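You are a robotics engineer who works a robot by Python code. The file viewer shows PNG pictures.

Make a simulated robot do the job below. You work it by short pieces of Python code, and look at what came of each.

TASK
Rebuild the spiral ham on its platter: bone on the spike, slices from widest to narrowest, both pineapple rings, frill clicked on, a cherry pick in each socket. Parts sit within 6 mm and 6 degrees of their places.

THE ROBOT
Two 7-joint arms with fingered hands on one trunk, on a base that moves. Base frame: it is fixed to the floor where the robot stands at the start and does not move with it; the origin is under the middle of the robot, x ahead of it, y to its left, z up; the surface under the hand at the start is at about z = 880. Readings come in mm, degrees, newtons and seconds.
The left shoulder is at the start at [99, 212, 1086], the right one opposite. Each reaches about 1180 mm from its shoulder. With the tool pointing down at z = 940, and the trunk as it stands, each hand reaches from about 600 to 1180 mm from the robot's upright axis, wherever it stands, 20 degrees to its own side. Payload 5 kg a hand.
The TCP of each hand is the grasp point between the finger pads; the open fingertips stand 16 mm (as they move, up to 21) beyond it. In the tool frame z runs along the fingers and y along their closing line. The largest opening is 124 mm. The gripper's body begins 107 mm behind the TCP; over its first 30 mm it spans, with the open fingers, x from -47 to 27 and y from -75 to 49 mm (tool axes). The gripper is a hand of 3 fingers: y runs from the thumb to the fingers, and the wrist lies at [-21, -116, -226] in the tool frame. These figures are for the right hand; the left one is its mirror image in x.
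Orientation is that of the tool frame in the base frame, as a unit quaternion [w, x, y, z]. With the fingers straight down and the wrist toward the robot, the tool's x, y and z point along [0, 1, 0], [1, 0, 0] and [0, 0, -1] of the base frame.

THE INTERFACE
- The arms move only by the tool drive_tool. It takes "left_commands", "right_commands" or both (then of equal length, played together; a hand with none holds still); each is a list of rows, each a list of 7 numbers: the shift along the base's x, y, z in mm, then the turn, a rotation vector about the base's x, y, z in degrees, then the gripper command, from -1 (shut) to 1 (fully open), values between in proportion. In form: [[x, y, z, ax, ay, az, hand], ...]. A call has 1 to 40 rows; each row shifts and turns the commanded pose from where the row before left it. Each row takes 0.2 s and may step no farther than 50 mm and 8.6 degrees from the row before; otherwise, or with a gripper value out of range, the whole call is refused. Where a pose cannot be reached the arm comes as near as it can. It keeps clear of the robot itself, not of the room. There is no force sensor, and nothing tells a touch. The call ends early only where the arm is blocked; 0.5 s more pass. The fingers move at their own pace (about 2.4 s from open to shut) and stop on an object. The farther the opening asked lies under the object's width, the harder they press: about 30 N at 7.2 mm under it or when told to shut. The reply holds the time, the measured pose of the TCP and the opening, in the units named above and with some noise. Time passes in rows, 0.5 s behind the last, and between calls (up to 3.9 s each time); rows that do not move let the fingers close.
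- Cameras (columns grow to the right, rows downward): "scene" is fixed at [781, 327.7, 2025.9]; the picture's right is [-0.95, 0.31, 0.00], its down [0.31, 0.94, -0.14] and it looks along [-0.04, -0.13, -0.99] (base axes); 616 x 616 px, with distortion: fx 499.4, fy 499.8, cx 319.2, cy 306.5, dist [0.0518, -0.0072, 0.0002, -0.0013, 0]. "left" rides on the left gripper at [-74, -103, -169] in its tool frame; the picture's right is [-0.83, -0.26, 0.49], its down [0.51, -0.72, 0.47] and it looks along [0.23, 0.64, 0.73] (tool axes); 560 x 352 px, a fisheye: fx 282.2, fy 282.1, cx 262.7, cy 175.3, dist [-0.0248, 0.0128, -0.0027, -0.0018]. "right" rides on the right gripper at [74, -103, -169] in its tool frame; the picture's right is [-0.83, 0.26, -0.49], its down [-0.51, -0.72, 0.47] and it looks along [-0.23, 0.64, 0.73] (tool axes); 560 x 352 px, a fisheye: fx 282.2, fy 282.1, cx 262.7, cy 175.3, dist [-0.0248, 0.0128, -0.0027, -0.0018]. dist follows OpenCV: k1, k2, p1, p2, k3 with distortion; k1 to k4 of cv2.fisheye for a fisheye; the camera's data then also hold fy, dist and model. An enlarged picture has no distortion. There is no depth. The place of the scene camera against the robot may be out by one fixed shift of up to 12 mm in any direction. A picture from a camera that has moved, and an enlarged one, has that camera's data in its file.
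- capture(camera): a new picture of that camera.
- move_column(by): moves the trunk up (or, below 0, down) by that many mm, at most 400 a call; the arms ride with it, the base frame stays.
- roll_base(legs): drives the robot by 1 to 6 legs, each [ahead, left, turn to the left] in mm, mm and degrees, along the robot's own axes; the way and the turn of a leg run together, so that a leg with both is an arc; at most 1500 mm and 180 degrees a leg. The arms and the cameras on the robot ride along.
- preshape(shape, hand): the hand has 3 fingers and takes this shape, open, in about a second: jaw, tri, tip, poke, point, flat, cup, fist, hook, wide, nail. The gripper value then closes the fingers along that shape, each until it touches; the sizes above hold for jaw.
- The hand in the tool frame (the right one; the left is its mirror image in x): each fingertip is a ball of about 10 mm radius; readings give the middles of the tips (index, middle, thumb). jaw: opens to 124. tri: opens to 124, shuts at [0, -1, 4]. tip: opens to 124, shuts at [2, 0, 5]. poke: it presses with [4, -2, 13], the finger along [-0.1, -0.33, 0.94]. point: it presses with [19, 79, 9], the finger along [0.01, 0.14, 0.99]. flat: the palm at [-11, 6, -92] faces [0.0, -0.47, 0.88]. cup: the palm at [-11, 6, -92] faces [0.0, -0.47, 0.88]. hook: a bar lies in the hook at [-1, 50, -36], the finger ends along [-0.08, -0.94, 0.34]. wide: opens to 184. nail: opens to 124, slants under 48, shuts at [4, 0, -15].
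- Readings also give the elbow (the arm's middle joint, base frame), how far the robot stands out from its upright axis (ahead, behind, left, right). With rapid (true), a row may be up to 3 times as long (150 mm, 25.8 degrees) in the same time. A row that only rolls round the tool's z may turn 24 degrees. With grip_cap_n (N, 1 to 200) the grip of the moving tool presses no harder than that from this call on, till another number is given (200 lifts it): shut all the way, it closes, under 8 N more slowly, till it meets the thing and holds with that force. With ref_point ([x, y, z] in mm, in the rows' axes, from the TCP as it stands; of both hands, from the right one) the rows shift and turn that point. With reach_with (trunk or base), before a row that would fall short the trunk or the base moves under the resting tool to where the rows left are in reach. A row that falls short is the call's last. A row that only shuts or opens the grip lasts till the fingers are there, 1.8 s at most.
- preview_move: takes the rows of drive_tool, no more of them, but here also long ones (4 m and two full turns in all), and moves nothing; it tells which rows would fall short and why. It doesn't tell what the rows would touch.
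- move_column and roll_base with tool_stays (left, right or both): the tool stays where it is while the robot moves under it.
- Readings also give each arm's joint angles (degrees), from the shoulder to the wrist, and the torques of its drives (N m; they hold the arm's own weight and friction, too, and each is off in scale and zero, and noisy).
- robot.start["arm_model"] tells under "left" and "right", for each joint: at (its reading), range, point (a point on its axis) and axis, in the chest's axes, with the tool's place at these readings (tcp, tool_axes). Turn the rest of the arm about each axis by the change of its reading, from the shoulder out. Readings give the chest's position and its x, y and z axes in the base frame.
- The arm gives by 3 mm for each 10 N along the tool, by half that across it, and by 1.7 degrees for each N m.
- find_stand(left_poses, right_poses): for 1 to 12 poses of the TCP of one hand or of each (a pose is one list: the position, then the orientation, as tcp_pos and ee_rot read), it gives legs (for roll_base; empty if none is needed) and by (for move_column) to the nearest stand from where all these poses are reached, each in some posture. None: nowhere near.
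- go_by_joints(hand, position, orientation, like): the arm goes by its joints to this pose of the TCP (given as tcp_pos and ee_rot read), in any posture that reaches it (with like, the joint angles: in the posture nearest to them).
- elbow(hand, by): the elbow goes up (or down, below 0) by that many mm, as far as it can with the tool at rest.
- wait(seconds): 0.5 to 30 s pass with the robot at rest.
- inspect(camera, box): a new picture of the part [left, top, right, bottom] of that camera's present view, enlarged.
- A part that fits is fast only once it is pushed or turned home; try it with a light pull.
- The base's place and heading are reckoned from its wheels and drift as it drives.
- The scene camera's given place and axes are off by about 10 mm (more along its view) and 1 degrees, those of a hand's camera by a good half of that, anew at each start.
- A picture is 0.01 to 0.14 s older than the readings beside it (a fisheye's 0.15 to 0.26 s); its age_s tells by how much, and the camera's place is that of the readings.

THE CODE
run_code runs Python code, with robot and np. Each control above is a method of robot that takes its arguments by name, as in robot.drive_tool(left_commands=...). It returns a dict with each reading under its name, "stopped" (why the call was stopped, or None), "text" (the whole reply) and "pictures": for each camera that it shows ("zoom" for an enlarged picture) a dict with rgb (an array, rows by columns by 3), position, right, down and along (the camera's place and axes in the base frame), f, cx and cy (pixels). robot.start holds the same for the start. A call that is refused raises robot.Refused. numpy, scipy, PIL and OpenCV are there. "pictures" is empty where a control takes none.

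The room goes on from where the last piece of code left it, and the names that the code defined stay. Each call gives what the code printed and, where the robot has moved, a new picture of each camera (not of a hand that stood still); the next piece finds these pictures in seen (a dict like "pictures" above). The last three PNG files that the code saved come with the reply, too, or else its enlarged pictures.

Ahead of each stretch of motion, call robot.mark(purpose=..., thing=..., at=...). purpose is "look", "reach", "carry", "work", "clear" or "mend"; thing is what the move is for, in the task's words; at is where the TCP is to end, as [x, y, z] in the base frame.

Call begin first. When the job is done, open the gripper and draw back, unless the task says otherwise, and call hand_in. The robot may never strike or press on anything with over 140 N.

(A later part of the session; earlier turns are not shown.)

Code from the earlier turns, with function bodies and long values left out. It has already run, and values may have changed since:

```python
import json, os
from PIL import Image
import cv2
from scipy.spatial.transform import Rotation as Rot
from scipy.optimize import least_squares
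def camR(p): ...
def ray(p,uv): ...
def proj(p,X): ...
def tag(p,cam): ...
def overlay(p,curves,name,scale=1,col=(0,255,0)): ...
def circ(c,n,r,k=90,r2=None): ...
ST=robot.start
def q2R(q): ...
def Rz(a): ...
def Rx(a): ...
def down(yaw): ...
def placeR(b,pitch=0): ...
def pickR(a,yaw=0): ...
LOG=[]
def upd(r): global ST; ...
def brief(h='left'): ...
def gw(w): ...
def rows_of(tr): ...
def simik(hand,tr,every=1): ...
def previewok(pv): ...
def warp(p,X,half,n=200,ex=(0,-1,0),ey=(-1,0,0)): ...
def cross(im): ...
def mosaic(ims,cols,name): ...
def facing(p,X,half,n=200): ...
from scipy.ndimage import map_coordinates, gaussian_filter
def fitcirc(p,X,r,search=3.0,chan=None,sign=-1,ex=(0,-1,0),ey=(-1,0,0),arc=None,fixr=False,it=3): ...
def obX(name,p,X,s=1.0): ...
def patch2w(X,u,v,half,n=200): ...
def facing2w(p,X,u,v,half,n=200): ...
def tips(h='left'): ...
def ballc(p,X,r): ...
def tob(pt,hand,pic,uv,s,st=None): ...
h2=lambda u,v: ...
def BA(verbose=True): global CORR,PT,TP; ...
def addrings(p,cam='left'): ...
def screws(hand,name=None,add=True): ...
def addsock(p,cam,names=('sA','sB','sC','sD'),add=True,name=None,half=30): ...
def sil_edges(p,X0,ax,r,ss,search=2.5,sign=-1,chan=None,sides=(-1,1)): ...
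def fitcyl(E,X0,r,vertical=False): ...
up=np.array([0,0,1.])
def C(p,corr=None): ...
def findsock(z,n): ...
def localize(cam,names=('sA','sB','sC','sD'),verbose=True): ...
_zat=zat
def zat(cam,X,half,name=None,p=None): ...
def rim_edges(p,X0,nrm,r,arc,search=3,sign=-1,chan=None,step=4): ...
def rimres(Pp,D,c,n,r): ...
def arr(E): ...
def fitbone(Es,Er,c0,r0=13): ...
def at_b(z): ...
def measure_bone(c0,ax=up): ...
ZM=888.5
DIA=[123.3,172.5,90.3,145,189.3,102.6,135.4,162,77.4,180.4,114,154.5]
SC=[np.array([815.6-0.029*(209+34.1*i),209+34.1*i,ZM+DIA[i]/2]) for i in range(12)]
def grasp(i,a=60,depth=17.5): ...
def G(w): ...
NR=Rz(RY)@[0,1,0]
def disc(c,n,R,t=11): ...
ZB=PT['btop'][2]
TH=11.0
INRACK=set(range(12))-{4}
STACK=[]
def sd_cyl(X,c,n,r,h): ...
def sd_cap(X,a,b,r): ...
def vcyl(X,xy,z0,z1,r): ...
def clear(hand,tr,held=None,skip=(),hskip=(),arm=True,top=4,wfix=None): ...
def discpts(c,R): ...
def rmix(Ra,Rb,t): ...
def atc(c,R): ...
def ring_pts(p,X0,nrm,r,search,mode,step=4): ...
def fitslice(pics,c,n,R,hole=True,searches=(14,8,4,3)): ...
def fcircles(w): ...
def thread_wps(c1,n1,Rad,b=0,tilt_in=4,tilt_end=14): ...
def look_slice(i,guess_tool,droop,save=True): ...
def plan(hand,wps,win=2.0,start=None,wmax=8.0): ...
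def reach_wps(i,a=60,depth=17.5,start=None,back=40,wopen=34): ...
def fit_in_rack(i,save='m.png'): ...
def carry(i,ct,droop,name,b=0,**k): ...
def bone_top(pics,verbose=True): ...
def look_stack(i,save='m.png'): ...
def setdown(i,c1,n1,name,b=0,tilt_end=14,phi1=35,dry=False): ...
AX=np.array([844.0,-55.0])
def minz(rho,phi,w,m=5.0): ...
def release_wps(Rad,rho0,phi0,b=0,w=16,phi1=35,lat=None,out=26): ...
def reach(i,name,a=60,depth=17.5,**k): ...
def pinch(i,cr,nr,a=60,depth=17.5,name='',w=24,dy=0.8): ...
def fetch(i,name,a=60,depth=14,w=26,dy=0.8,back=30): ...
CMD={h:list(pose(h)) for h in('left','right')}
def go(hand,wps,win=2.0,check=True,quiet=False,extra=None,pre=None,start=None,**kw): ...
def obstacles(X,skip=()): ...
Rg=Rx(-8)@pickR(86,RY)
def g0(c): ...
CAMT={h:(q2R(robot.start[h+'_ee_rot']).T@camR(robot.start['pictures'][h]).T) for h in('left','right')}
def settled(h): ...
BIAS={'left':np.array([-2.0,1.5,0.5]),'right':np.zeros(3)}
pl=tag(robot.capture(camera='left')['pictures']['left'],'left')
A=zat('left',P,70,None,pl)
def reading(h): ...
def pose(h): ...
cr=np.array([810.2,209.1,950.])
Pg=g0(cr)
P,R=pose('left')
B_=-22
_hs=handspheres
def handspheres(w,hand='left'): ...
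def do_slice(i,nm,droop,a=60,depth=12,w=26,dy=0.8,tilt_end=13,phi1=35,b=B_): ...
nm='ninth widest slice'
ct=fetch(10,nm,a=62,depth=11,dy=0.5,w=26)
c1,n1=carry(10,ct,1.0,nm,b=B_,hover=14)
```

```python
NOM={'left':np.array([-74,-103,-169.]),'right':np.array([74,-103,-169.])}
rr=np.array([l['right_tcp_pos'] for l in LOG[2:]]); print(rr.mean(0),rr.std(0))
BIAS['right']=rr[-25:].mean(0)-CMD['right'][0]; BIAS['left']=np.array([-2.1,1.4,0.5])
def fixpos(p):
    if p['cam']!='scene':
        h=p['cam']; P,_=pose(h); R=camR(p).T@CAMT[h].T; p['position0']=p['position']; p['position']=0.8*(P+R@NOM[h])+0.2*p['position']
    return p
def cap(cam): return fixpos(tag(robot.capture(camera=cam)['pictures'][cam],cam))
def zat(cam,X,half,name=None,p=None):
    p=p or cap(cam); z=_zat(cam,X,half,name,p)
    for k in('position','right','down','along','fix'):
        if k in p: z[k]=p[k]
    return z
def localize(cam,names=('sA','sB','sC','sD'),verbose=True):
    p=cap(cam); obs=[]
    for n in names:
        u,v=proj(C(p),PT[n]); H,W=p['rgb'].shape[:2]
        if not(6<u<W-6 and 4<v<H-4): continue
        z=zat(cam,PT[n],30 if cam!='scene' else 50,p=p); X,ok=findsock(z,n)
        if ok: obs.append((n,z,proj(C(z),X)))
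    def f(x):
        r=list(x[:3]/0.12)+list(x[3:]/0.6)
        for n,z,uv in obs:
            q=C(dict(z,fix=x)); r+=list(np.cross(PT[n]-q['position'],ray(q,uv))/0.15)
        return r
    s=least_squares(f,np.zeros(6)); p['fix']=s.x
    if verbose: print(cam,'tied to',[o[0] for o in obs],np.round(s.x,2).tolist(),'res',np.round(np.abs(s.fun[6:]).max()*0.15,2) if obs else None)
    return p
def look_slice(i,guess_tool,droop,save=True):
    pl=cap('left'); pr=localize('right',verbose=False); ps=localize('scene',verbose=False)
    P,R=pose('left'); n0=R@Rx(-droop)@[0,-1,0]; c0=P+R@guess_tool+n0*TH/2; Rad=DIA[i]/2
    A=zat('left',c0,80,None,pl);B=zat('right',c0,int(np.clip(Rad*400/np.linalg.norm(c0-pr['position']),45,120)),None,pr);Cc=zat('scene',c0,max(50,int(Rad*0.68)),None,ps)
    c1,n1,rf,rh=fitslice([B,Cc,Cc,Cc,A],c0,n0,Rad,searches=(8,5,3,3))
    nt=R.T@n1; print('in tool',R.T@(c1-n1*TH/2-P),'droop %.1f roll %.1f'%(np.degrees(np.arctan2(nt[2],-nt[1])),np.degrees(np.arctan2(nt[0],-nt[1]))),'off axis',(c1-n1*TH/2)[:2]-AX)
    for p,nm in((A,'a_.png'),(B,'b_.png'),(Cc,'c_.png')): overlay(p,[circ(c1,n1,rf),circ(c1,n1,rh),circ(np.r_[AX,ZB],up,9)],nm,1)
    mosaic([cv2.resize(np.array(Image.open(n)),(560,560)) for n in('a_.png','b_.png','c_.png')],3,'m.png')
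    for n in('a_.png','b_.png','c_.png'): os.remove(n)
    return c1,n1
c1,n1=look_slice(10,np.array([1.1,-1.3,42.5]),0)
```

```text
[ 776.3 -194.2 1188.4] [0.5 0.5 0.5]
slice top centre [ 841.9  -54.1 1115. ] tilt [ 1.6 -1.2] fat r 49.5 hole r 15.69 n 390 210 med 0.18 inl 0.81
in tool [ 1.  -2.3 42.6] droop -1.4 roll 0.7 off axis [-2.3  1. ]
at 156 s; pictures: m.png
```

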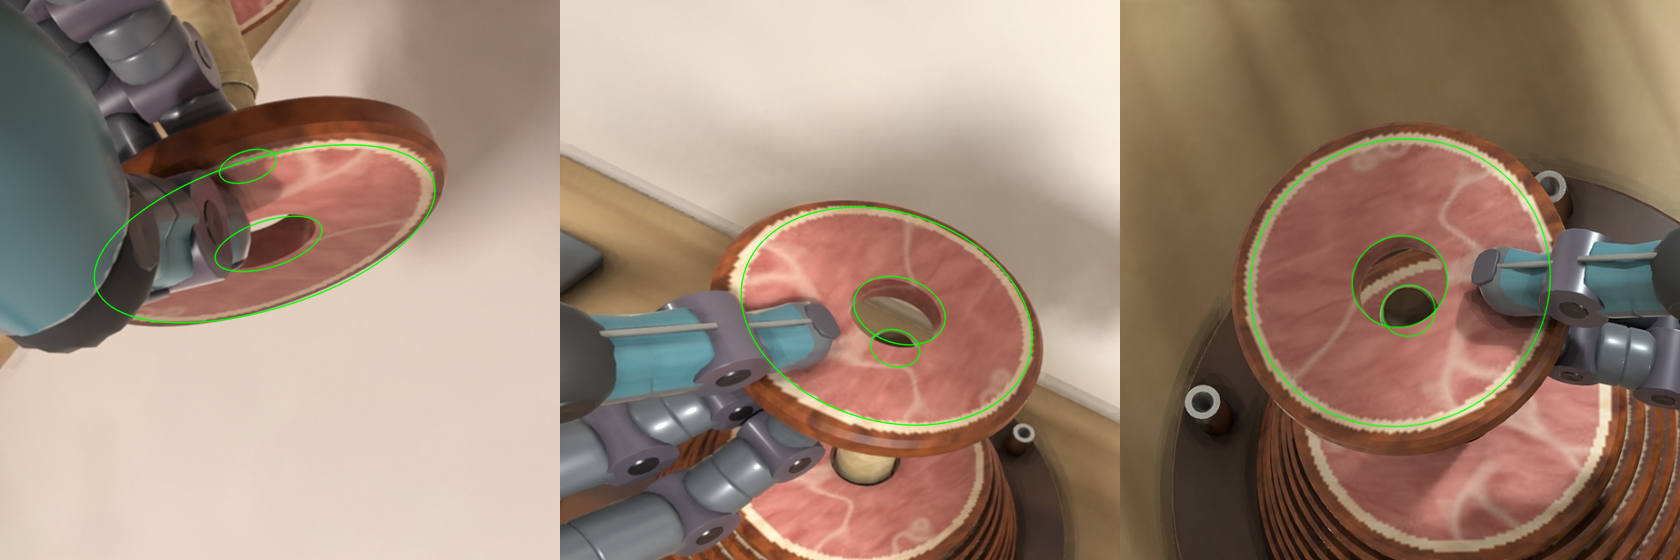

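```python
setdown(10,c1,n1,nm,b=B_,tilt_end=10)
os.replace('m.png','s.png')
def fit_in_rack2(i):
    cr,nr=fit_in_rack(i,'r.png'); return cr,nr
nm='tenth widest slice'
cr,nr=reach(5,nm,a=65,depth=9,wopen=26,back=30)
```

```text
{'phi': np.float64(11.4), 'rho': np.float64(39.7), 'zend': np.float64(1025.5), 'far': np.float64(20.0), 'ct': array([ 1. , -2.3, 42.6])}
8 rows; clear: [('stack', 3.1, 'row', 8, 'pt', 1), ('bone', 8.0, 'row', 8, 'pt', 19), ('sockets', 59.1, 'row', 8, 'pt', 2)] ikerr 0.0 j6min -78
  bias [-2.1  1.1  0.6]
slice top centre [ 845.2  -57.5 1030.1] tilt [10.2 -4.2] fat r 49.7 hole r 15.80 n 383 217 med 0.14 inl 0.90
in tool [ 2.6 -1.3 43.4] droop -0.2 roll 0.4 off axis [ 0.2 -2.1]
8 rows; clear: [('stack', -0.4, 'row', 1, 'pt', 1), ('bone', 5.8, 'row', 3, 'pt', 19), ('sockets', 57.1, 'row', 1, 'pt', 2)] ikerr 0.0 j6min -94
8 rows
t 159.7 stopped None left [ 776.1  -26.4 1018.6] z [0.763, -0.303, -0.57] y [-0.528, 0.214, -0.821] w 18.7
  q [106.3, 27.3, -71.8, 104.6, 67.6, -93.3, -129.7] elbow [510.1, 401.6, 1137.3] chest [59.5, 0.5, 1229.6] base [1.5, 0.2, -0.1]
  bias [-1.8  1.5  0.5]
slice top centre [ 842.4  -55.7 1001.1] tilt [ 0.  -0.2] fat r 49.7 hole r 15.80 n 160 0 med 0.14 inl 0.99
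bone top [-0.6  0.2] r 9.74 med 0.19
top z 1001.1 (expected 1001.2), off axis [-1.6 -0.7]
18 rows; clear: [('slice5', 13.4, 'row', 18, 'pt', 10), ('stack', 29.4, 'row', 1, 'pt', 0), ('handleA', 30.2, 'row', 10, 'pt', 5), ('bone', 44.6, 'row', 1, 'pt', 19)] ikerr 0.0 j6min -95
19 rows
t 163.8 stopped None left [ 772.2  378.6 1004.5] z [0.427, 0.004, -0.904] y [0.02, -1.0, 0.004] w 27.3
  q [81.2, 61.8, -38.9, 94.3, 100.0, -71.9, -75.1] elbow [288.7, 623.7, 1091.6] chest [58.6, -0.0, 1229.7] base [1.5, 0.2, -0.1]
  bias [-1.9  1.5  0.5]
in rack: shift [-2.7 -0.7 -1. ] yaw,lean [ 0.4 -0.1] ring 48.0 of 51.3 [31] med 0.09
at 164 s; pictures: scene, left, m0.png, s.png, r.png
```

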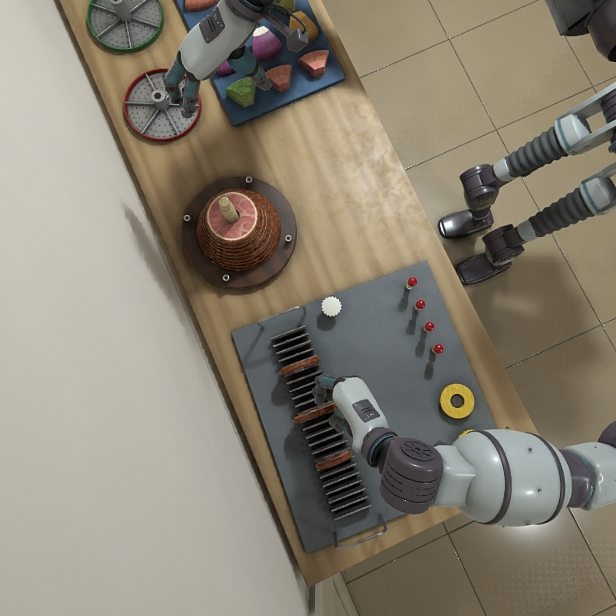

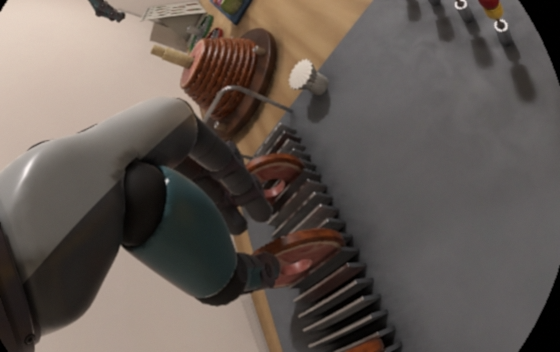

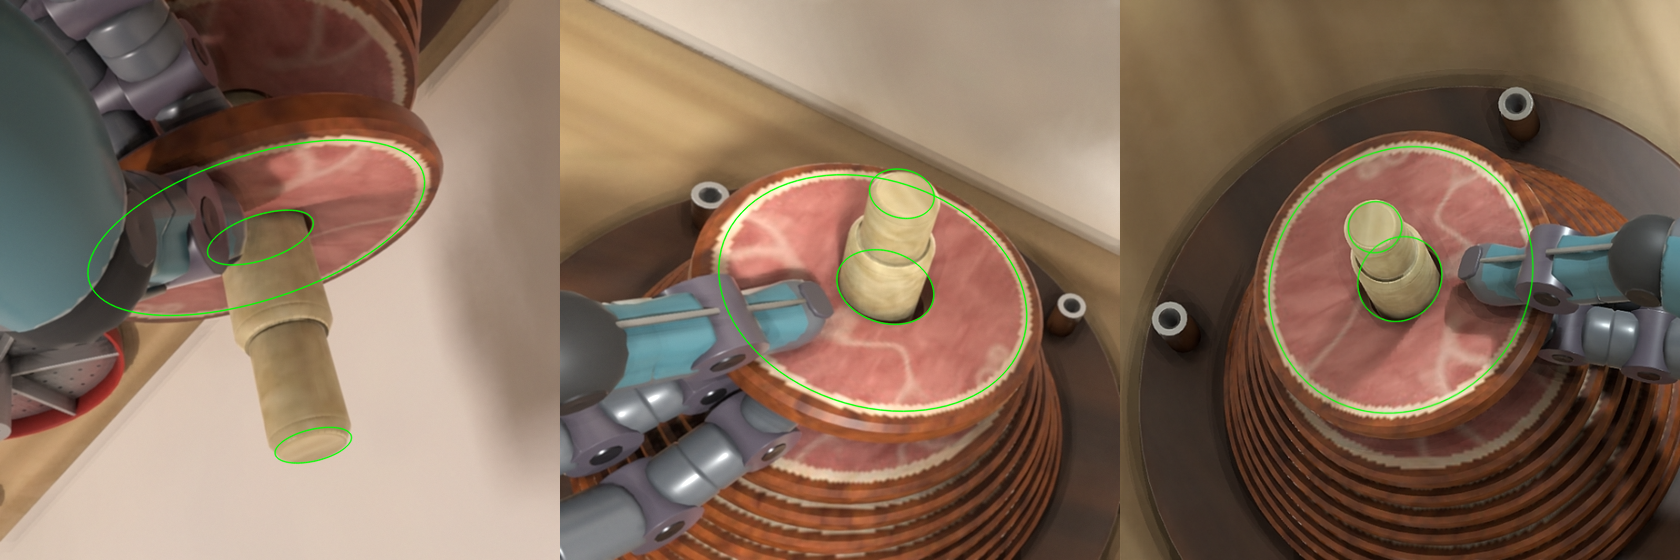

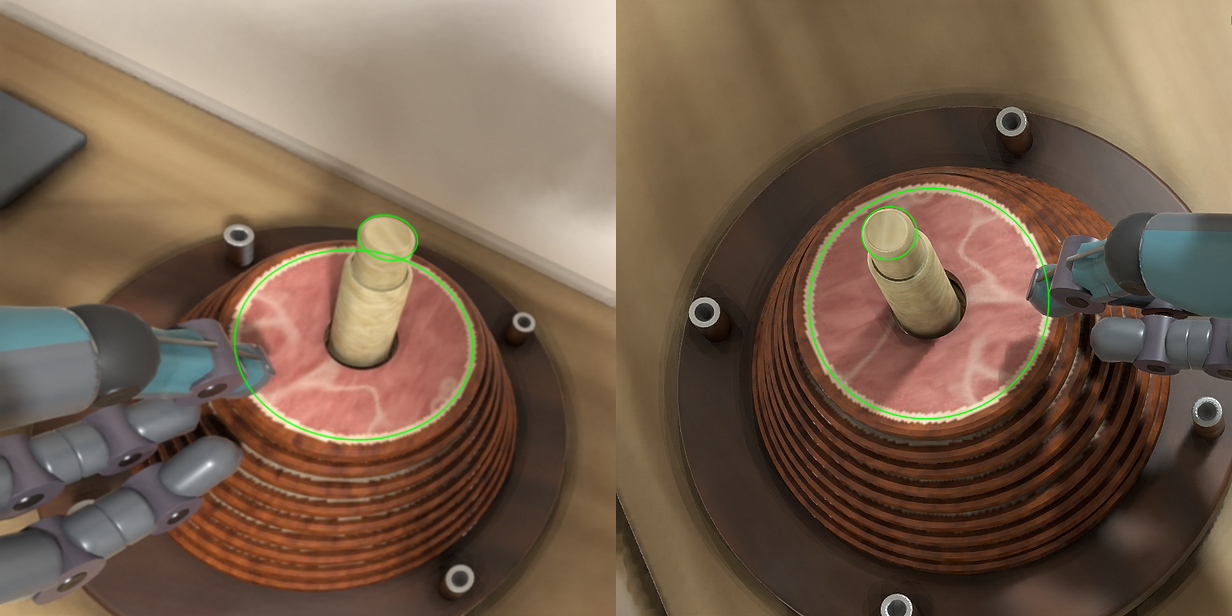

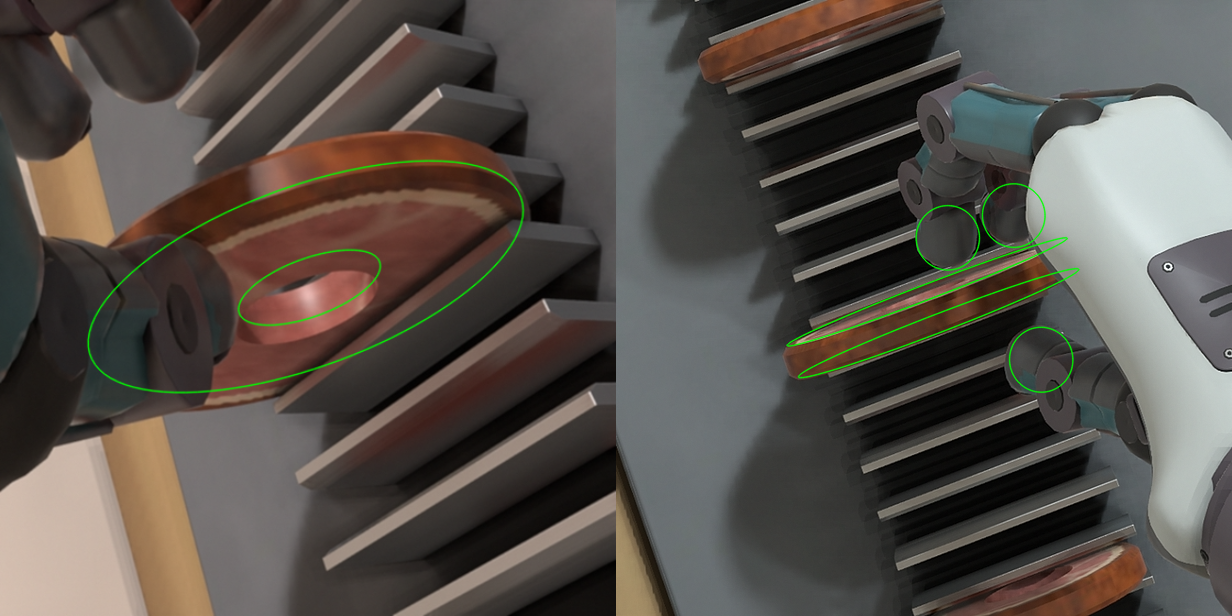

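```python
def fit_in_rack(i,save='r.png'):
    pl=cap('left'); ps=cap('scene')
    A=zat('left',SC[i],60,None,pl); Cc=zat('scene',SC[i],50,None,ps); Rad=DIA[i]/2; rf=Rad-7.1
    x=SC[i].copy(); n=NR; a=np.cross(n,up);a/=np.linalg.norm(a);b=np.cross(n,a); q=C(A); g=gaussian_filter(A['rgb'][...,1].astype(float),0.8)
    for sr in (6,4,3):
        N=121; rr=rf+np.linspace(-sr,sr,N); px=(N-1)/(2*sr); E=[]
        for t in np.radians(np.arange(0,360,3)):
            X=x+n*TH/2+np.outer(rr,np.cos(t)*a+np.sin(t)*b); uv=proj(q,X)
            if uv.min()<1 or uv.max()>g.shape[0]-2 or X[:,2].min()<ZM+45: continue
            v=map_coordinates(g,[uv[:,1],uv[:,0]],order=1); s=gaussian_filter(v,1.0*px,mode='nearest')-gaussian_filter(v,3*px,mode='nearest'); j=s.argmax()
            if 2<j<N-3 and s[j]>5: E.append((q['position'],ray(q,uv[j]),0))
        e=arr(E); s=least_squares(lambda y:np.r_[0.4*rimres(e[0],e[1],y+n*TH/2,n,rf),(y-SC[i])*[0.4,0.6,0.4]],x,loss='soft_l1',f_scale=0.3); x=s.x
    print('in rack: shift',x-SC[i],len(E),'med %.2f'%np.median(np.abs(s.fun)))
    overlay(A,[circ(x+n*TH/2,n,rf),circ(x+n*TH/2,n,15.8)],'a_.png'); overlay(Cc,disc(x,n,Rad+1)[:2]+[ballc(Cc,X,10) for X in tips()],'c_.png')
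    mosaic([cv2.resize(np.array(Image.open(k)),(616,616)) for k in('a_.png','c_.png')],2,save); os.remove('a_.png');os.remove('c_.png')
    return x,n
cr,nr=fit_in_rack(5)
```

```text
in rack: shift [ 0.1  2.  -1. ] 25 med 0.05
at 164 s; pictures: r.png
```

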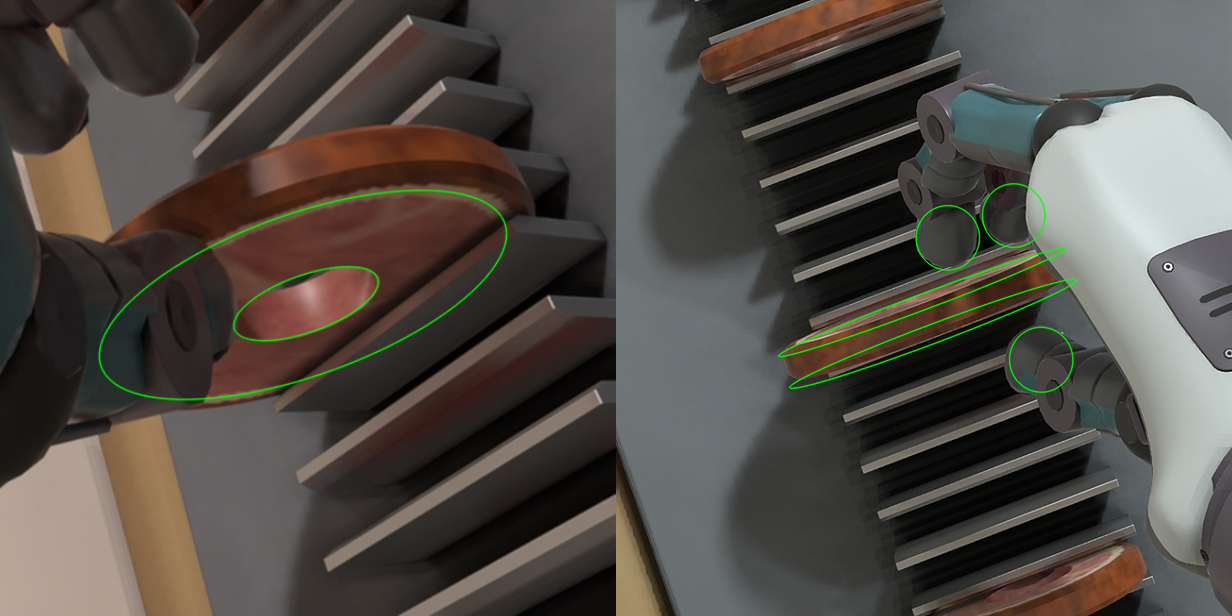

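```python
ct=pinch(5,SC[5]+[0,0,-0.5],NR,a=65,depth=8.5,name=nm,w=26,dy=0.3)
c1,n1=carry(5,ct,0.0,nm,b=B_,hover=14)
setdown(5,c1,n1,nm,b=B_,tilt_end=10,dry=True)
```

```text
4 rows; clear: [('slots', 35.4, 'row', 4, 'pt', 0), ('slice2', 48.0, 'row', 4, 'pt', 2), ('slice8', 63.2, 'row', 4, 'pt', 11)] ikerr 0 
  bias [-1.8  1.7  0.6]
pinch [0.1 0.2 0.1] 4.3 [[-15.8, 8.5, 4.6], [16.3, 9.5, 4.4], [-0.6, -14.7, 2.8]]
23 rows; clear: [('held-bone', 18.6, 'row', 23, 'pt', 226), ('bone', 20.6, 'row', 23, 'pt', 0), ('slots', 37.8, 'row', 1, 'pt', 0), ('slice2', 52.2, 'row', 1, 'pt', 2), ('stack', 56.6, 'row', 23, 'pt', 2)] ikerr 0.0 j6min -84
23 rows
t 171.6 stopped None left [ 804.1  -38.  1108.5] z [0.924, -0.375, -0.072] y [-0.067, 0.026, -0.997] w 2.7
  q [104.4, 32.5, -71.1, 115.6, 42.8, -77.7, -122.8] elbow [486.1, 440.3, 1129.3] chest [58.7, 0.1, 1230.0] base [1.5, 0.2, -0.1]
  bias [-2.4  1.7  0. ]
slice top centre [ 843.2  -50.8 1114.5] tilt [10.  13.1] fat r 44.0 hole r 15.75 n 399 253 med 0.18 inl 0.83
in tool [-1.4 -3.6 40.5] droop 0.2 roll -15.4 off axis [-1.7  3. ]
{'phi': np.float64(9.7), 'rho': np.float64(37.7), 'zend': np.float64(1039.6), 'far': np.float64(24.2), 'ct': array([-1.4, -3.6, 40.5])}
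8 rows; clear: [('stack', 3.1, 'row', 8, 'pt', 1), ('bone', 6.7, 'row', 8, 'pt', 19), ('sockets', 69.6, 'row', 8, 'pt', 2)] ikerr 0.0 j6min -78
9 rows; clear: [('stack', -0.6, 'row', 1, 'pt', 1), ('bone', 1.5, 'row', 4, 'pt', 19), ('other hand', 52.7, 'row', 5, 'pt', 20), ('sockets', 67.5, 'row', 1, 'pt', 2)] ikerr 0.0 j6min -94
at 172 s; pictures: scene, left, m.png
```

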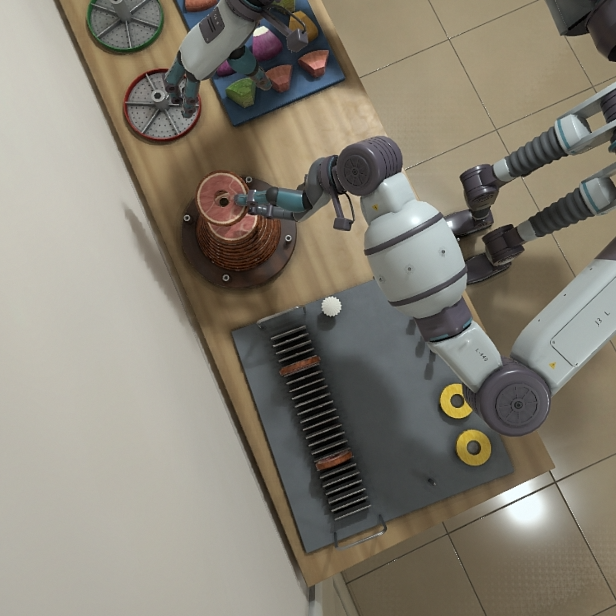

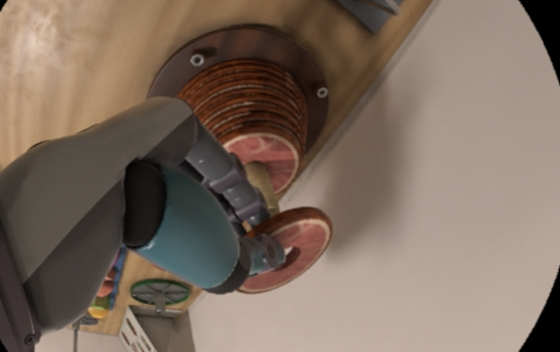

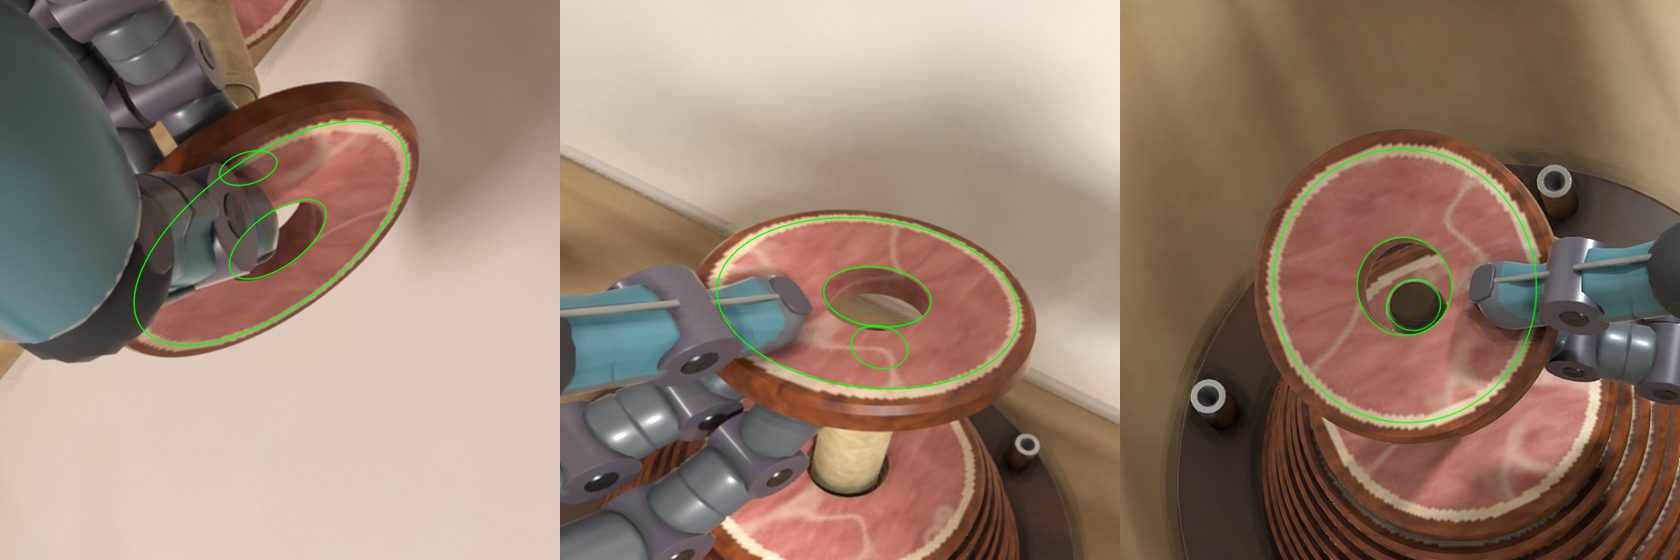

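```python
c1,n1=look_slice(5,np.array([-1.4,-3.6,40.5]),0.2) if False else (c1,n1)
def look_slice2(i,c0,n0):
    pl=cap('left'); pr=localize('right',verbose=False); ps=localize('scene',verbose=False); P,R=pose('left'); Rad=DIA[i]/2
    A=zat('left',c0,80,None,pl);B=zat('right',c0,int(np.clip(Rad*400/np.linalg.norm(c0-pr['position']),45,120)),None,pr);Cc=zat('scene',c0,50,None,ps)
    c1,n1,rf,rh=fitslice([B,Cc,Cc,Cc,A],c0,n0,Rad,searches=(6,4,3,3))
    nt=R.T@n1; print('in tool',R.T@(c1-n1*TH/2-P),'droop %.1f roll %.1f'%(np.degrees(np.arctan2(nt[2],-nt[1])),np.degrees(np.arctan2(nt[0],-nt[1]))),'off axis',(c1-n1*TH/2)[:2]-AX)
    for p,nm in((A,'a_.png'),(B,'b_.png'),(Cc,'c_.png')): overlay(p,[circ(c1,n1,rf),circ(c1,n1,rh),circ(np.r_[AX,ZB],up,9)],nm,1)
    mosaic([cv2.resize(np.array(Image.open(n)),(560,560)) for n in('a_.png','b_.png','c_.png')],3,'m.png')
    for n in('a_.png','b_.png','c_.png'): os.remove(n)
    return c1,n1
c1,n1=look_slice2(5,c1,n1); print(ST['left_fingertips'])
def thread_wps(c1,n1,Rad,b=0,tilt_in=4,tilt_end=14):
    P,R=pose('left'); cm=c1-n1*TH/2; ct=R.T@(cm-P); fw=Rz(b)@[1,0,0]; axp=Rz(b)@[0,1,0]
    roll=np.degrees(np.arctan2(n1@axp,n1[2])); fix=roll-np.clip(roll,-3,3)
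    Rr=Rot.from_rotvec(fw*np.radians(fix)).as_matrix(); R=Rr@R; n1=Rr@n1
    tilt=np.degrees(np.arctan2(n1@fw,n1[2]))
    def RR(t): return Rot.from_rotvec(axp*np.radians(t-tilt)).as_matrix()@R
    def at(z,Rr): return np.r_[AX,z]-Rr@ct
    R1=RR(min(tilt_in,max(tilt,0))); R2=RR(tilt_end); phi=np.degrees(-np.arcsin(R2[2,2]))
    ball=at(0,R2)+R2@[3,12,5]; rho=-(ball[:2]-AX)@fw[:2]; zend=minz(rho,phi,5)-ball[2]+abs(np.sin(np.radians(fix)))*22
    ztop=STACK[-1][1]; zend=max(zend,ztop+Rad*np.sin(np.radians(tilt_end))+TH/2+4)
    wps=[(at(ZB+TH/2+7,R1),R1,-1,8),(at(max(ZB-36,zend+8),R1),R1,-1,14),(at(zend,R2),R2,-1,26)]
    return wps,dict(phi=phi,rho=rho,zend=zend,far=zend-Rad*np.sin(np.radians(tilt_end))-TH/2-ztop,ct=ct,fix=fix,nt=R.T@n1)
def release_wps(Rad,rho0,phi0,b=0,w=16,phi1=35,lat=None,out=26,lead=0.0):
    fw=Rz(b)@[1,0,0]; sd=Rz(b)@[0,1,0]; W=[]; lat=0 if lat is None else lat; zs=[]
    def wp(rho,phi,v,zmin=0):
        R=placeR(b,phi); z=max(zmin,minz(rho,phi,w)); zs.append(z); ball=np.r_[AX,z]-fw*rho+sd*lat
        return (ball-R@[0,w/2+10,5],R,gw(w),v)
    def phimax(rho,z):
        for phi in np.arange(phi1,0,-0.5):
            ph=np.radians(phi); u=4.5*np.cos(ph)+(w+22)*np.sin(ph)   # thumb end ahead of the finger ball
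            if rho-u-9-13>4: return phi
        return 0
    r1=Rad-3
    for t in(0.33,0.67,1):
        rho=rho0+(r1-rho0)*t; W.append(wp(rho,min(phi0+(phi1-phi0)*t,phimax(rho,0)),7))
    W.append(wp(r1+10,phimax(r1+10,0),7)); W.append(wp(r1+out,phimax(r1+out,0),12,zs[-1]-4))
    return W
wps,info=thread_wps(c1,n1,DIA[5]/2,B_,tilt_end=9); print(info)
clear('left',plan('left',wps),discpts(info['ct'],1),top=4,hskip=('bone',))
w2=release_wps(DIA[5]/2,info['rho'],info['phi'],B_); clear('left',plan('left',w2,start=wps[-1][:2]),top=4); print([round(np.degrees(-np.arcsin(w[1][2,2]))) for w in w2])
```

```text
slice top centre [ 843.3  -50.8 1114.6] tilt [10.  13.1] fat r 44.0 hole r 15.75 n 396 247 med 0.18 inl 0.84
in tool [-1.4 -3.7 40.5] droop 0.2 roll -15.5 off axis [-1.7  3. ]
[[-8.2, 10.9, 4.7], [15.2, 7.1, 3.1], [-6.9, -15.5, 3.3]]
{'phi': np.float64(8.85515751837449), 'rho': np.float64(37.596241799331615), 'zend': np.float64(1045.849084211328), 'far': np.float64(31.24870942633538), 'ct': array([-1.4, -3.7, 40.5]), 'fix': np.float64(12.543848859089632), 'nt': array([-0.3, -1. ,  0. ])}
8 rows; clear: [('stack', 5.7, 'row', 8, 'pt', 6), ('bone', 7.3, 'row', 8, 'pt', 19), ('held-stack', 39.2, 'row', 8, 'pt', 155), ('sockets', 74.1, 'row', 8, 'pt', 7)] ikerr 0.0 j6min -83
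9 rows; clear: [('stack', 1.8, 'row', 1, 'pt', 6), ('bone', 4.1, 'row', 4, 'pt', 19), ('other hand', 57.3, 'row', 7, 'pt', 20), ('sockets', 71.6, 'row', 1, 'pt', 7)] ikerr 0.0 j6min -94
[16, 22, 29, 35, 35]
at 172 s; pictures: m.png
```

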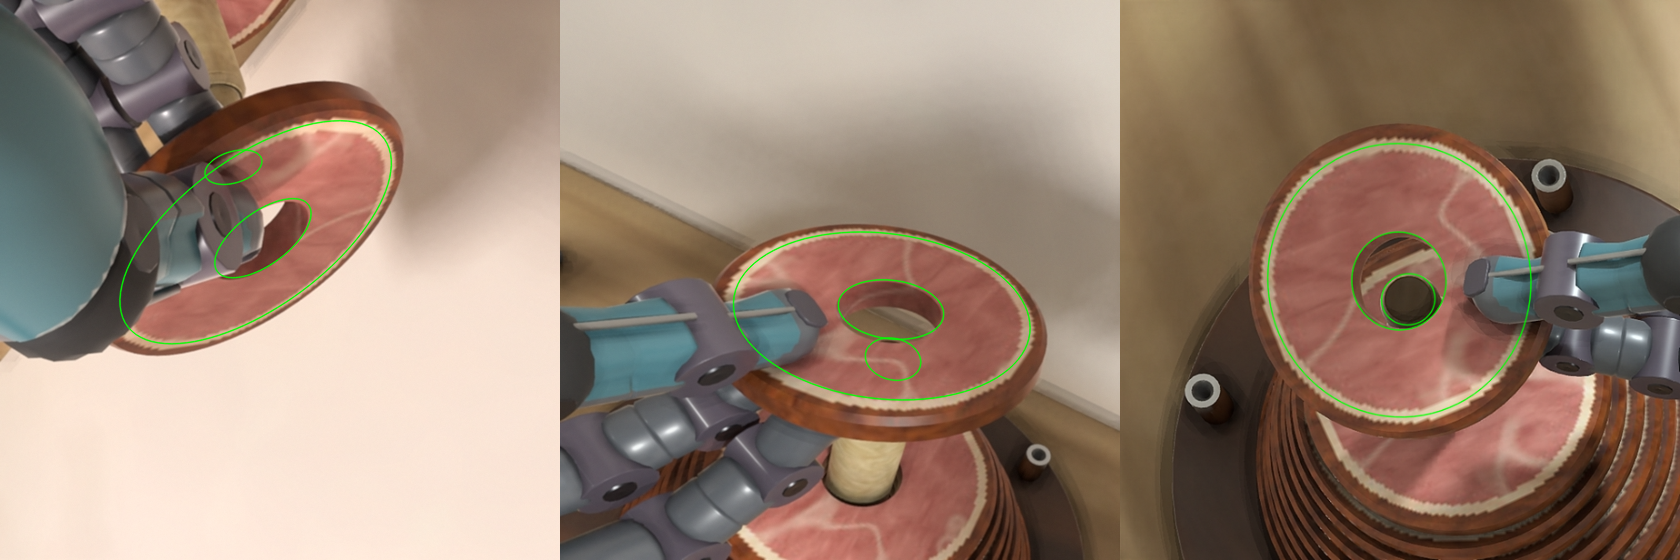

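```python
def setdown(i,c1,n1,name,b=0,tilt_end=10,phi1=35,dry=False):
    Rad=DIA[i]/2; P,R=pose('left'); nt=R.T@n1
    wps,info=thread_wps(c1,n1,Rad,b,tilt_end=tilt_end); print({k:np.round(v,1) for k,v in info.items()})
    tr=plan('left',wps); m=clear('left',tr,top=3)
    if dry:
        w2=release_wps(Rad,info['rho'],info['phi'],b,phi1=phi1); clear('left',plan('left',w2,start=wps[-1][:2]),top=4); return
    if m<1: raise RuntimeError('tight')
    robot.mark(purpose='carry',thing=name,at=wps[-1][0].tolist()); go('left',wps,quiet=True)
    P,R=pose('left'); c2,n2=look_slice2(i,P+R@(info['ct']+nt*TH/2),R@nt); os.replace('m.png','m0.png')
    if abs(c2[2]-TH/2-info['zend'])>5: raise RuntimeError('slice did not follow')
    fw=Rz(b)@[1,0,0]; sd=Rz(b)@[0,1,0]; ball=P+R@[0,12,5]; dv=ball-np.r_[AX,0]
    wps=release_wps(Rad,-dv@fw,np.degrees(-np.arcsin(R[2,2])),b,phi1=phi1,lat=float(np.clip(dv@sd,0,4))); m=clear('left',plan('left',wps),top=3)
    if m<-2.5: raise RuntimeError('tight')
    robot.mark(purpose='clear',thing=name,at=wps[-1][0].tolist()); go('left',wps)
    c3,n3=look_stack(i); z0=STACK[-1][1]
    if abs(c3[2]-z0-TH)>2.5 or n3[2]<0.999: raise RuntimeError('not flat')
    STACK.append((z0,c3[2],Rad))
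setdown(5,c1,n1,nm,b=B_,tilt_end=9)
```

```text
{'phi': np.float64(8.9), 'rho': np.float64(37.6), 'zend': np.float64(1045.8), 'far': np.float64(31.2), 'ct': array([-1.4, -3.7, 40.5]), 'fix': np.float64(12.5), 'nt': array([-0.3, -1. ,  0. ])}
8 rows; clear: [('stack', 5.7, 'row', 8, 'pt', 6), ('bone', 7.3, 'row', 8, 'pt', 19), ('sockets', 74.1, 'row', 8, 'pt', 7)] ikerr 0.0 j6min -83
  bias [-2.1  1.4 -0.1]
slice top centre [ 844.9  -57.7 1050.1] tilt [  1.9 -15.4] fat r 44.0 hole r 15.78 n 385 216 med 0.15 inl 0.86
in tool [-0.6 -2.7 41.5] droop -1.0 roll 0.9 off axis [ 0.7 -1.3]
9 rows; clear: [('stack', 1.6, 'row', 1, 'pt', 6), ('bone', 4.2, 'row', 4, 'pt', 19), ('other hand', 58.3, 'row', 7, 'pt', 20)] ikerr 0.0 j6min -94
9 rows
t 175.8 stopped None left [ 781.8  -28.4 1030.4] z [0.757, -0.303, -0.579] y [-0.536, 0.22, -0.815] w 15.6
  q [107.1, 26.5, -71.4, 103.1, 68.6, -94.2, -130.4] elbow [509.8, 395.2, 1142.7] chest [58.7, -0.0, 1230.0] base [1.5, 0.2, -0.1]
  bias [-1.7  1.3  0.6]
slice top centre [ 843.   -54.5 1012. ] tilt [ 0.1 -0.1] fat r 44.0 hole r 15.80 n 158 0 med 0.14 inl 0.99
bone top [-0.3  0.5] r 9.62 med 0.13
top z 1012.0 (expected 1012.1), off axis [-1.   0.5]
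at 176 s; pictures: scene, left, m0.png, m.png
```

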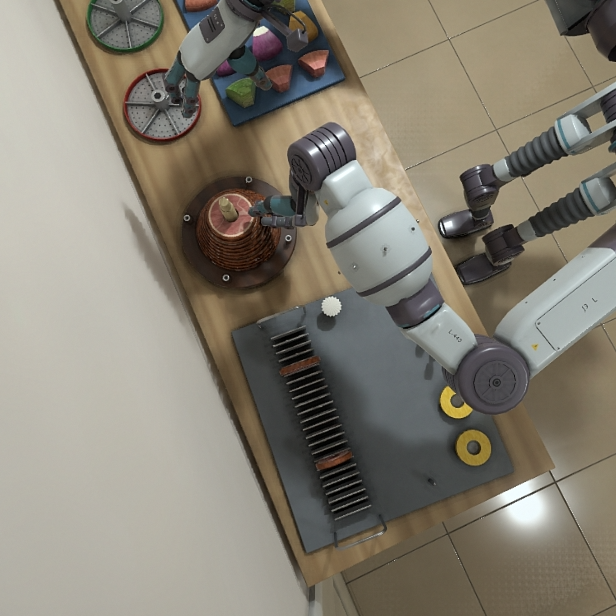

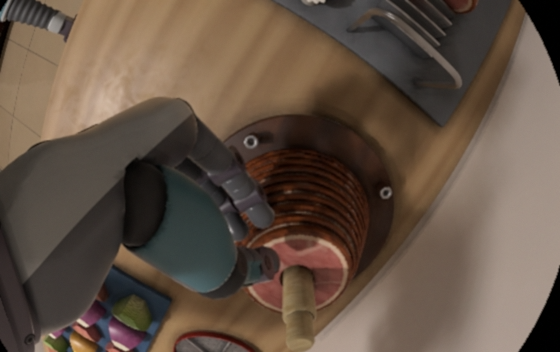

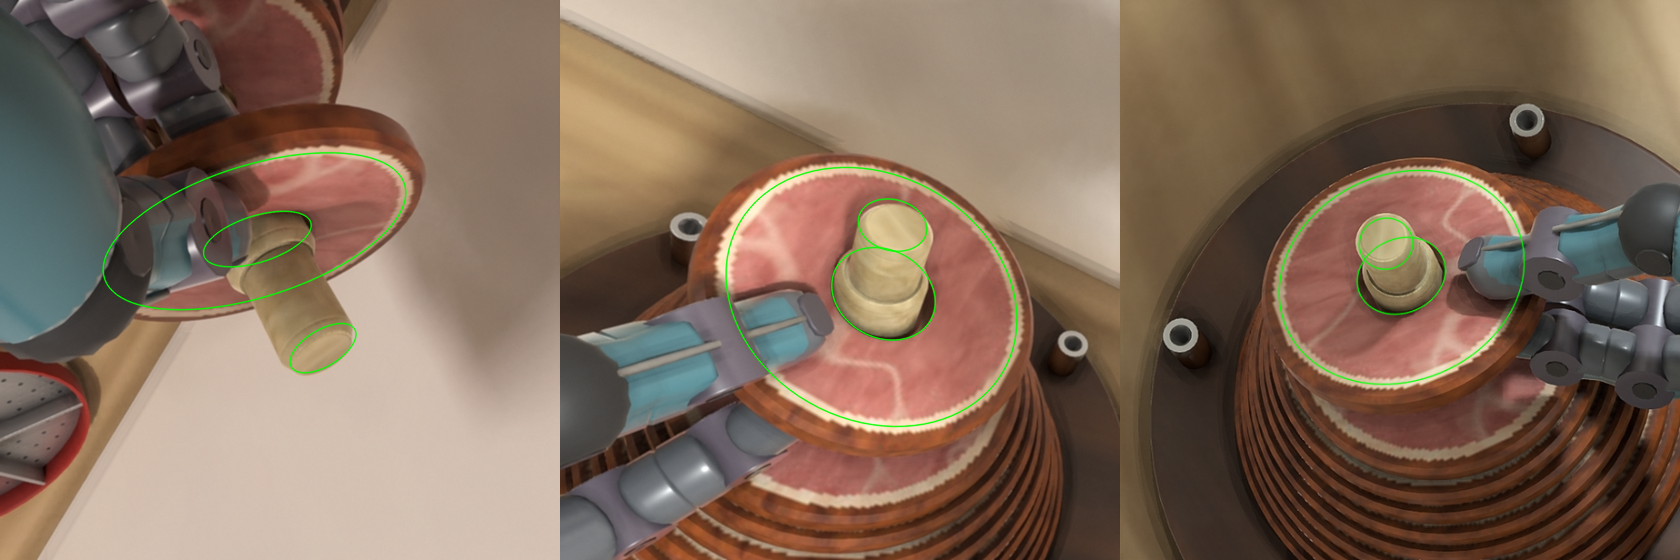

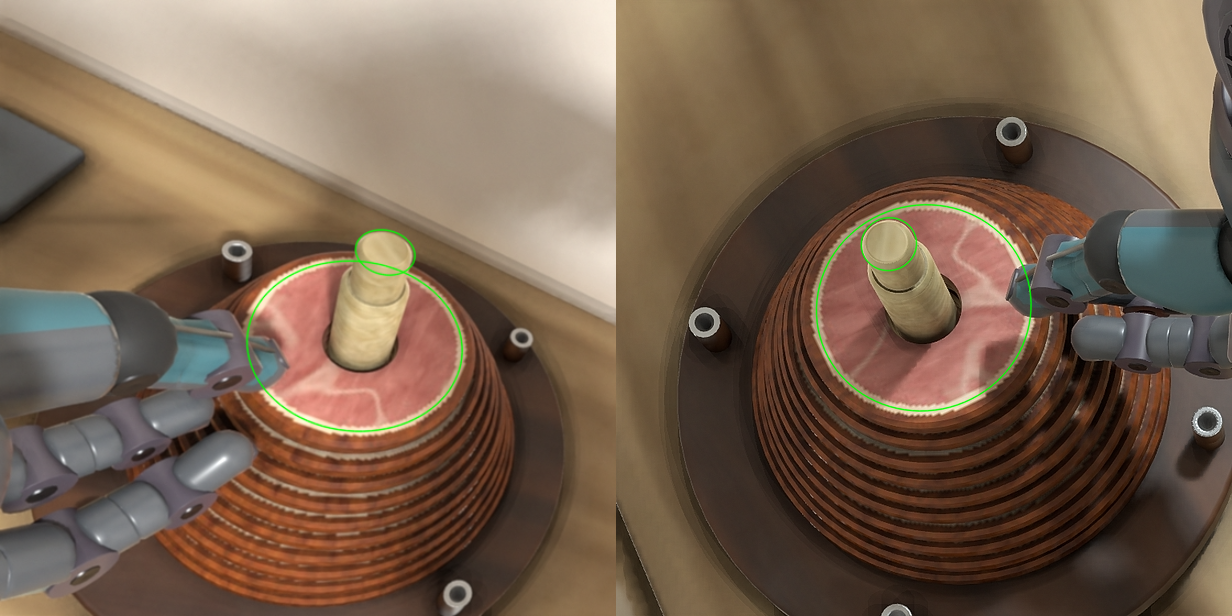

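```python
def fetch(i,name,a=60,depth=14,w=26,dy=0.3,back=30,capn=12):
    W,_,R=reach_wps(i,a,depth,back=back,wopen=w); cr=SC[i]; d=DIA[i]/2-depth
    Pg=cr-R@np.array([2.5,0,d])+R[:,1]*1.0+NR*dy
    W=W[:-1]+[(Pg-R[:,2]*(back-8),R,gw(w),18),(Pg,R,gw(w),13)]
    tr=plan('left',W); m=clear('left',tr[1:],top=4)
    if m<2: raise RuntimeError('tight')
    robot.mark(purpose='reach',thing=name,at=Pg.tolist()); go('left',W,extra=[G(0)],grip_cap_n=capn); INRACK.discard(i)
    P,R=pose('left'); print('pinch',P-Pg,ST['left_gripper_width'],ST['left_fingertips'])
    assert 2<ST['left_gripper_width']<13
    return R.T@(cr-P)
nm='eleventh widest slice'
ct=fetch(2,nm,a=65,depth=7.5)
c1,n1=carry(2,ct,0.0,nm,b=B_,hover=14); print(ST['left_fingertips'])
setdown(2,c1,n1,nm,b=B_,tilt_end=6,dry=True)
```

```text
20 rows; clear: [('slice2', 5.7, 'row', 19, 'pt', 10), ('slots', 24.9, 'row', 20, 'pt', 0), ('handleA', 28.0, 'row', 13, 'pt', 5), ('stack', 29.2, 'row', 1, 'pt', 0)] ikerr 0.0 j6min -96
22 rows
t 181.5 stopped None left [789.  275.7 966.2] z [0.42, 0.014, -0.908] y [0.024, -1.0, -0.005] w 4.6
  q [81.1, 53.5, -42.0, 97.7, 89.9, -69.2, -65.8] elbow [334.7, 584.2, 1053.4] chest [58.7, 0.1, 1229.3] base [1.5, 0.2, -0.1]
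  bias [-2.1  1.   0.1]
pinch [-0.4 -0.3 -0.5] 4.6 [[-8.5, 9.9, 6.0], [15.9, 11.9, 5.2], [0.1, -16.3, 4.1]]
23 rows; clear: [('bone', 15.8, 'row', 23, 'pt', 0), ('held-bone', 16.8, 'row', 23, 'pt', 227), ('slots', 26.8, 'row', 1, 'pt', 0), ('handleA', 44.6, 'row', 1, 'pt', 2), ('stack', 46.6, 'row', 23, 'pt', 2)] ikerr 0.0 j6min -85
23 rows
t 186.6 stopped None left [ 810.   -38.4 1108.7] z [0.924, -0.377, -0.067] y [-0.064, 0.02, -0.998] w 4.1
  q [106.2, 32.7, -72.8, 114.8, 43.7, -76.2, -122.1] elbow [490.5, 445.1, 1140.0] chest [59.0, 0.3, 1228.4] base [1.5, 0.2, -0.1]
  bias [-2.3  1.5  0.1]
slice top centre [ 842.4  -55.7 1113.7] tilt [ 0.9 -1.2] fat r 38.0 hole r 15.73 n 392 256 med 0.19 inl 0.84
in tool [ 3.7 -1.9 36.4] droop -2.5 roll 1.1 off axis [-1.7 -0.6]
[[-8.2, 9.7, 6.6], [15.2, 12.1, 5.0], [-0.6, -15.2, 4.4]]
{'phi': np.float64(8.6), 'rho': np.float64(33.1), 'zend': np.float64(1050.5), 'far': np.float64(28.4), 'ct': array([ 3.7, -1.9, 36.4]), 'fix': np.float64(0.0), 'nt': array([ 0., -1., -0.])}
7 rows; clear: [('stack', 3.0, 'row', 7, 'pt', 1), ('bone', 3.2, 'row', 7, 'pt', 19), ('sockets', 80.6, 'row', 7, 'pt', 2)] ikerr 0.0 j6min -76
8 rows; clear: [('stack', -0.6, 'row', 1, 'pt', 1), ('bone', 4.2, 'row', 4, 'pt', 19), ('other hand', 49.1, 'row', 6, 'pt', 20), ('sockets', 78.2, 'row', 1, 'pt', 2)] ikerr 0.0 j6min -93
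at 187 s; pictures: scene, left, m.png
```

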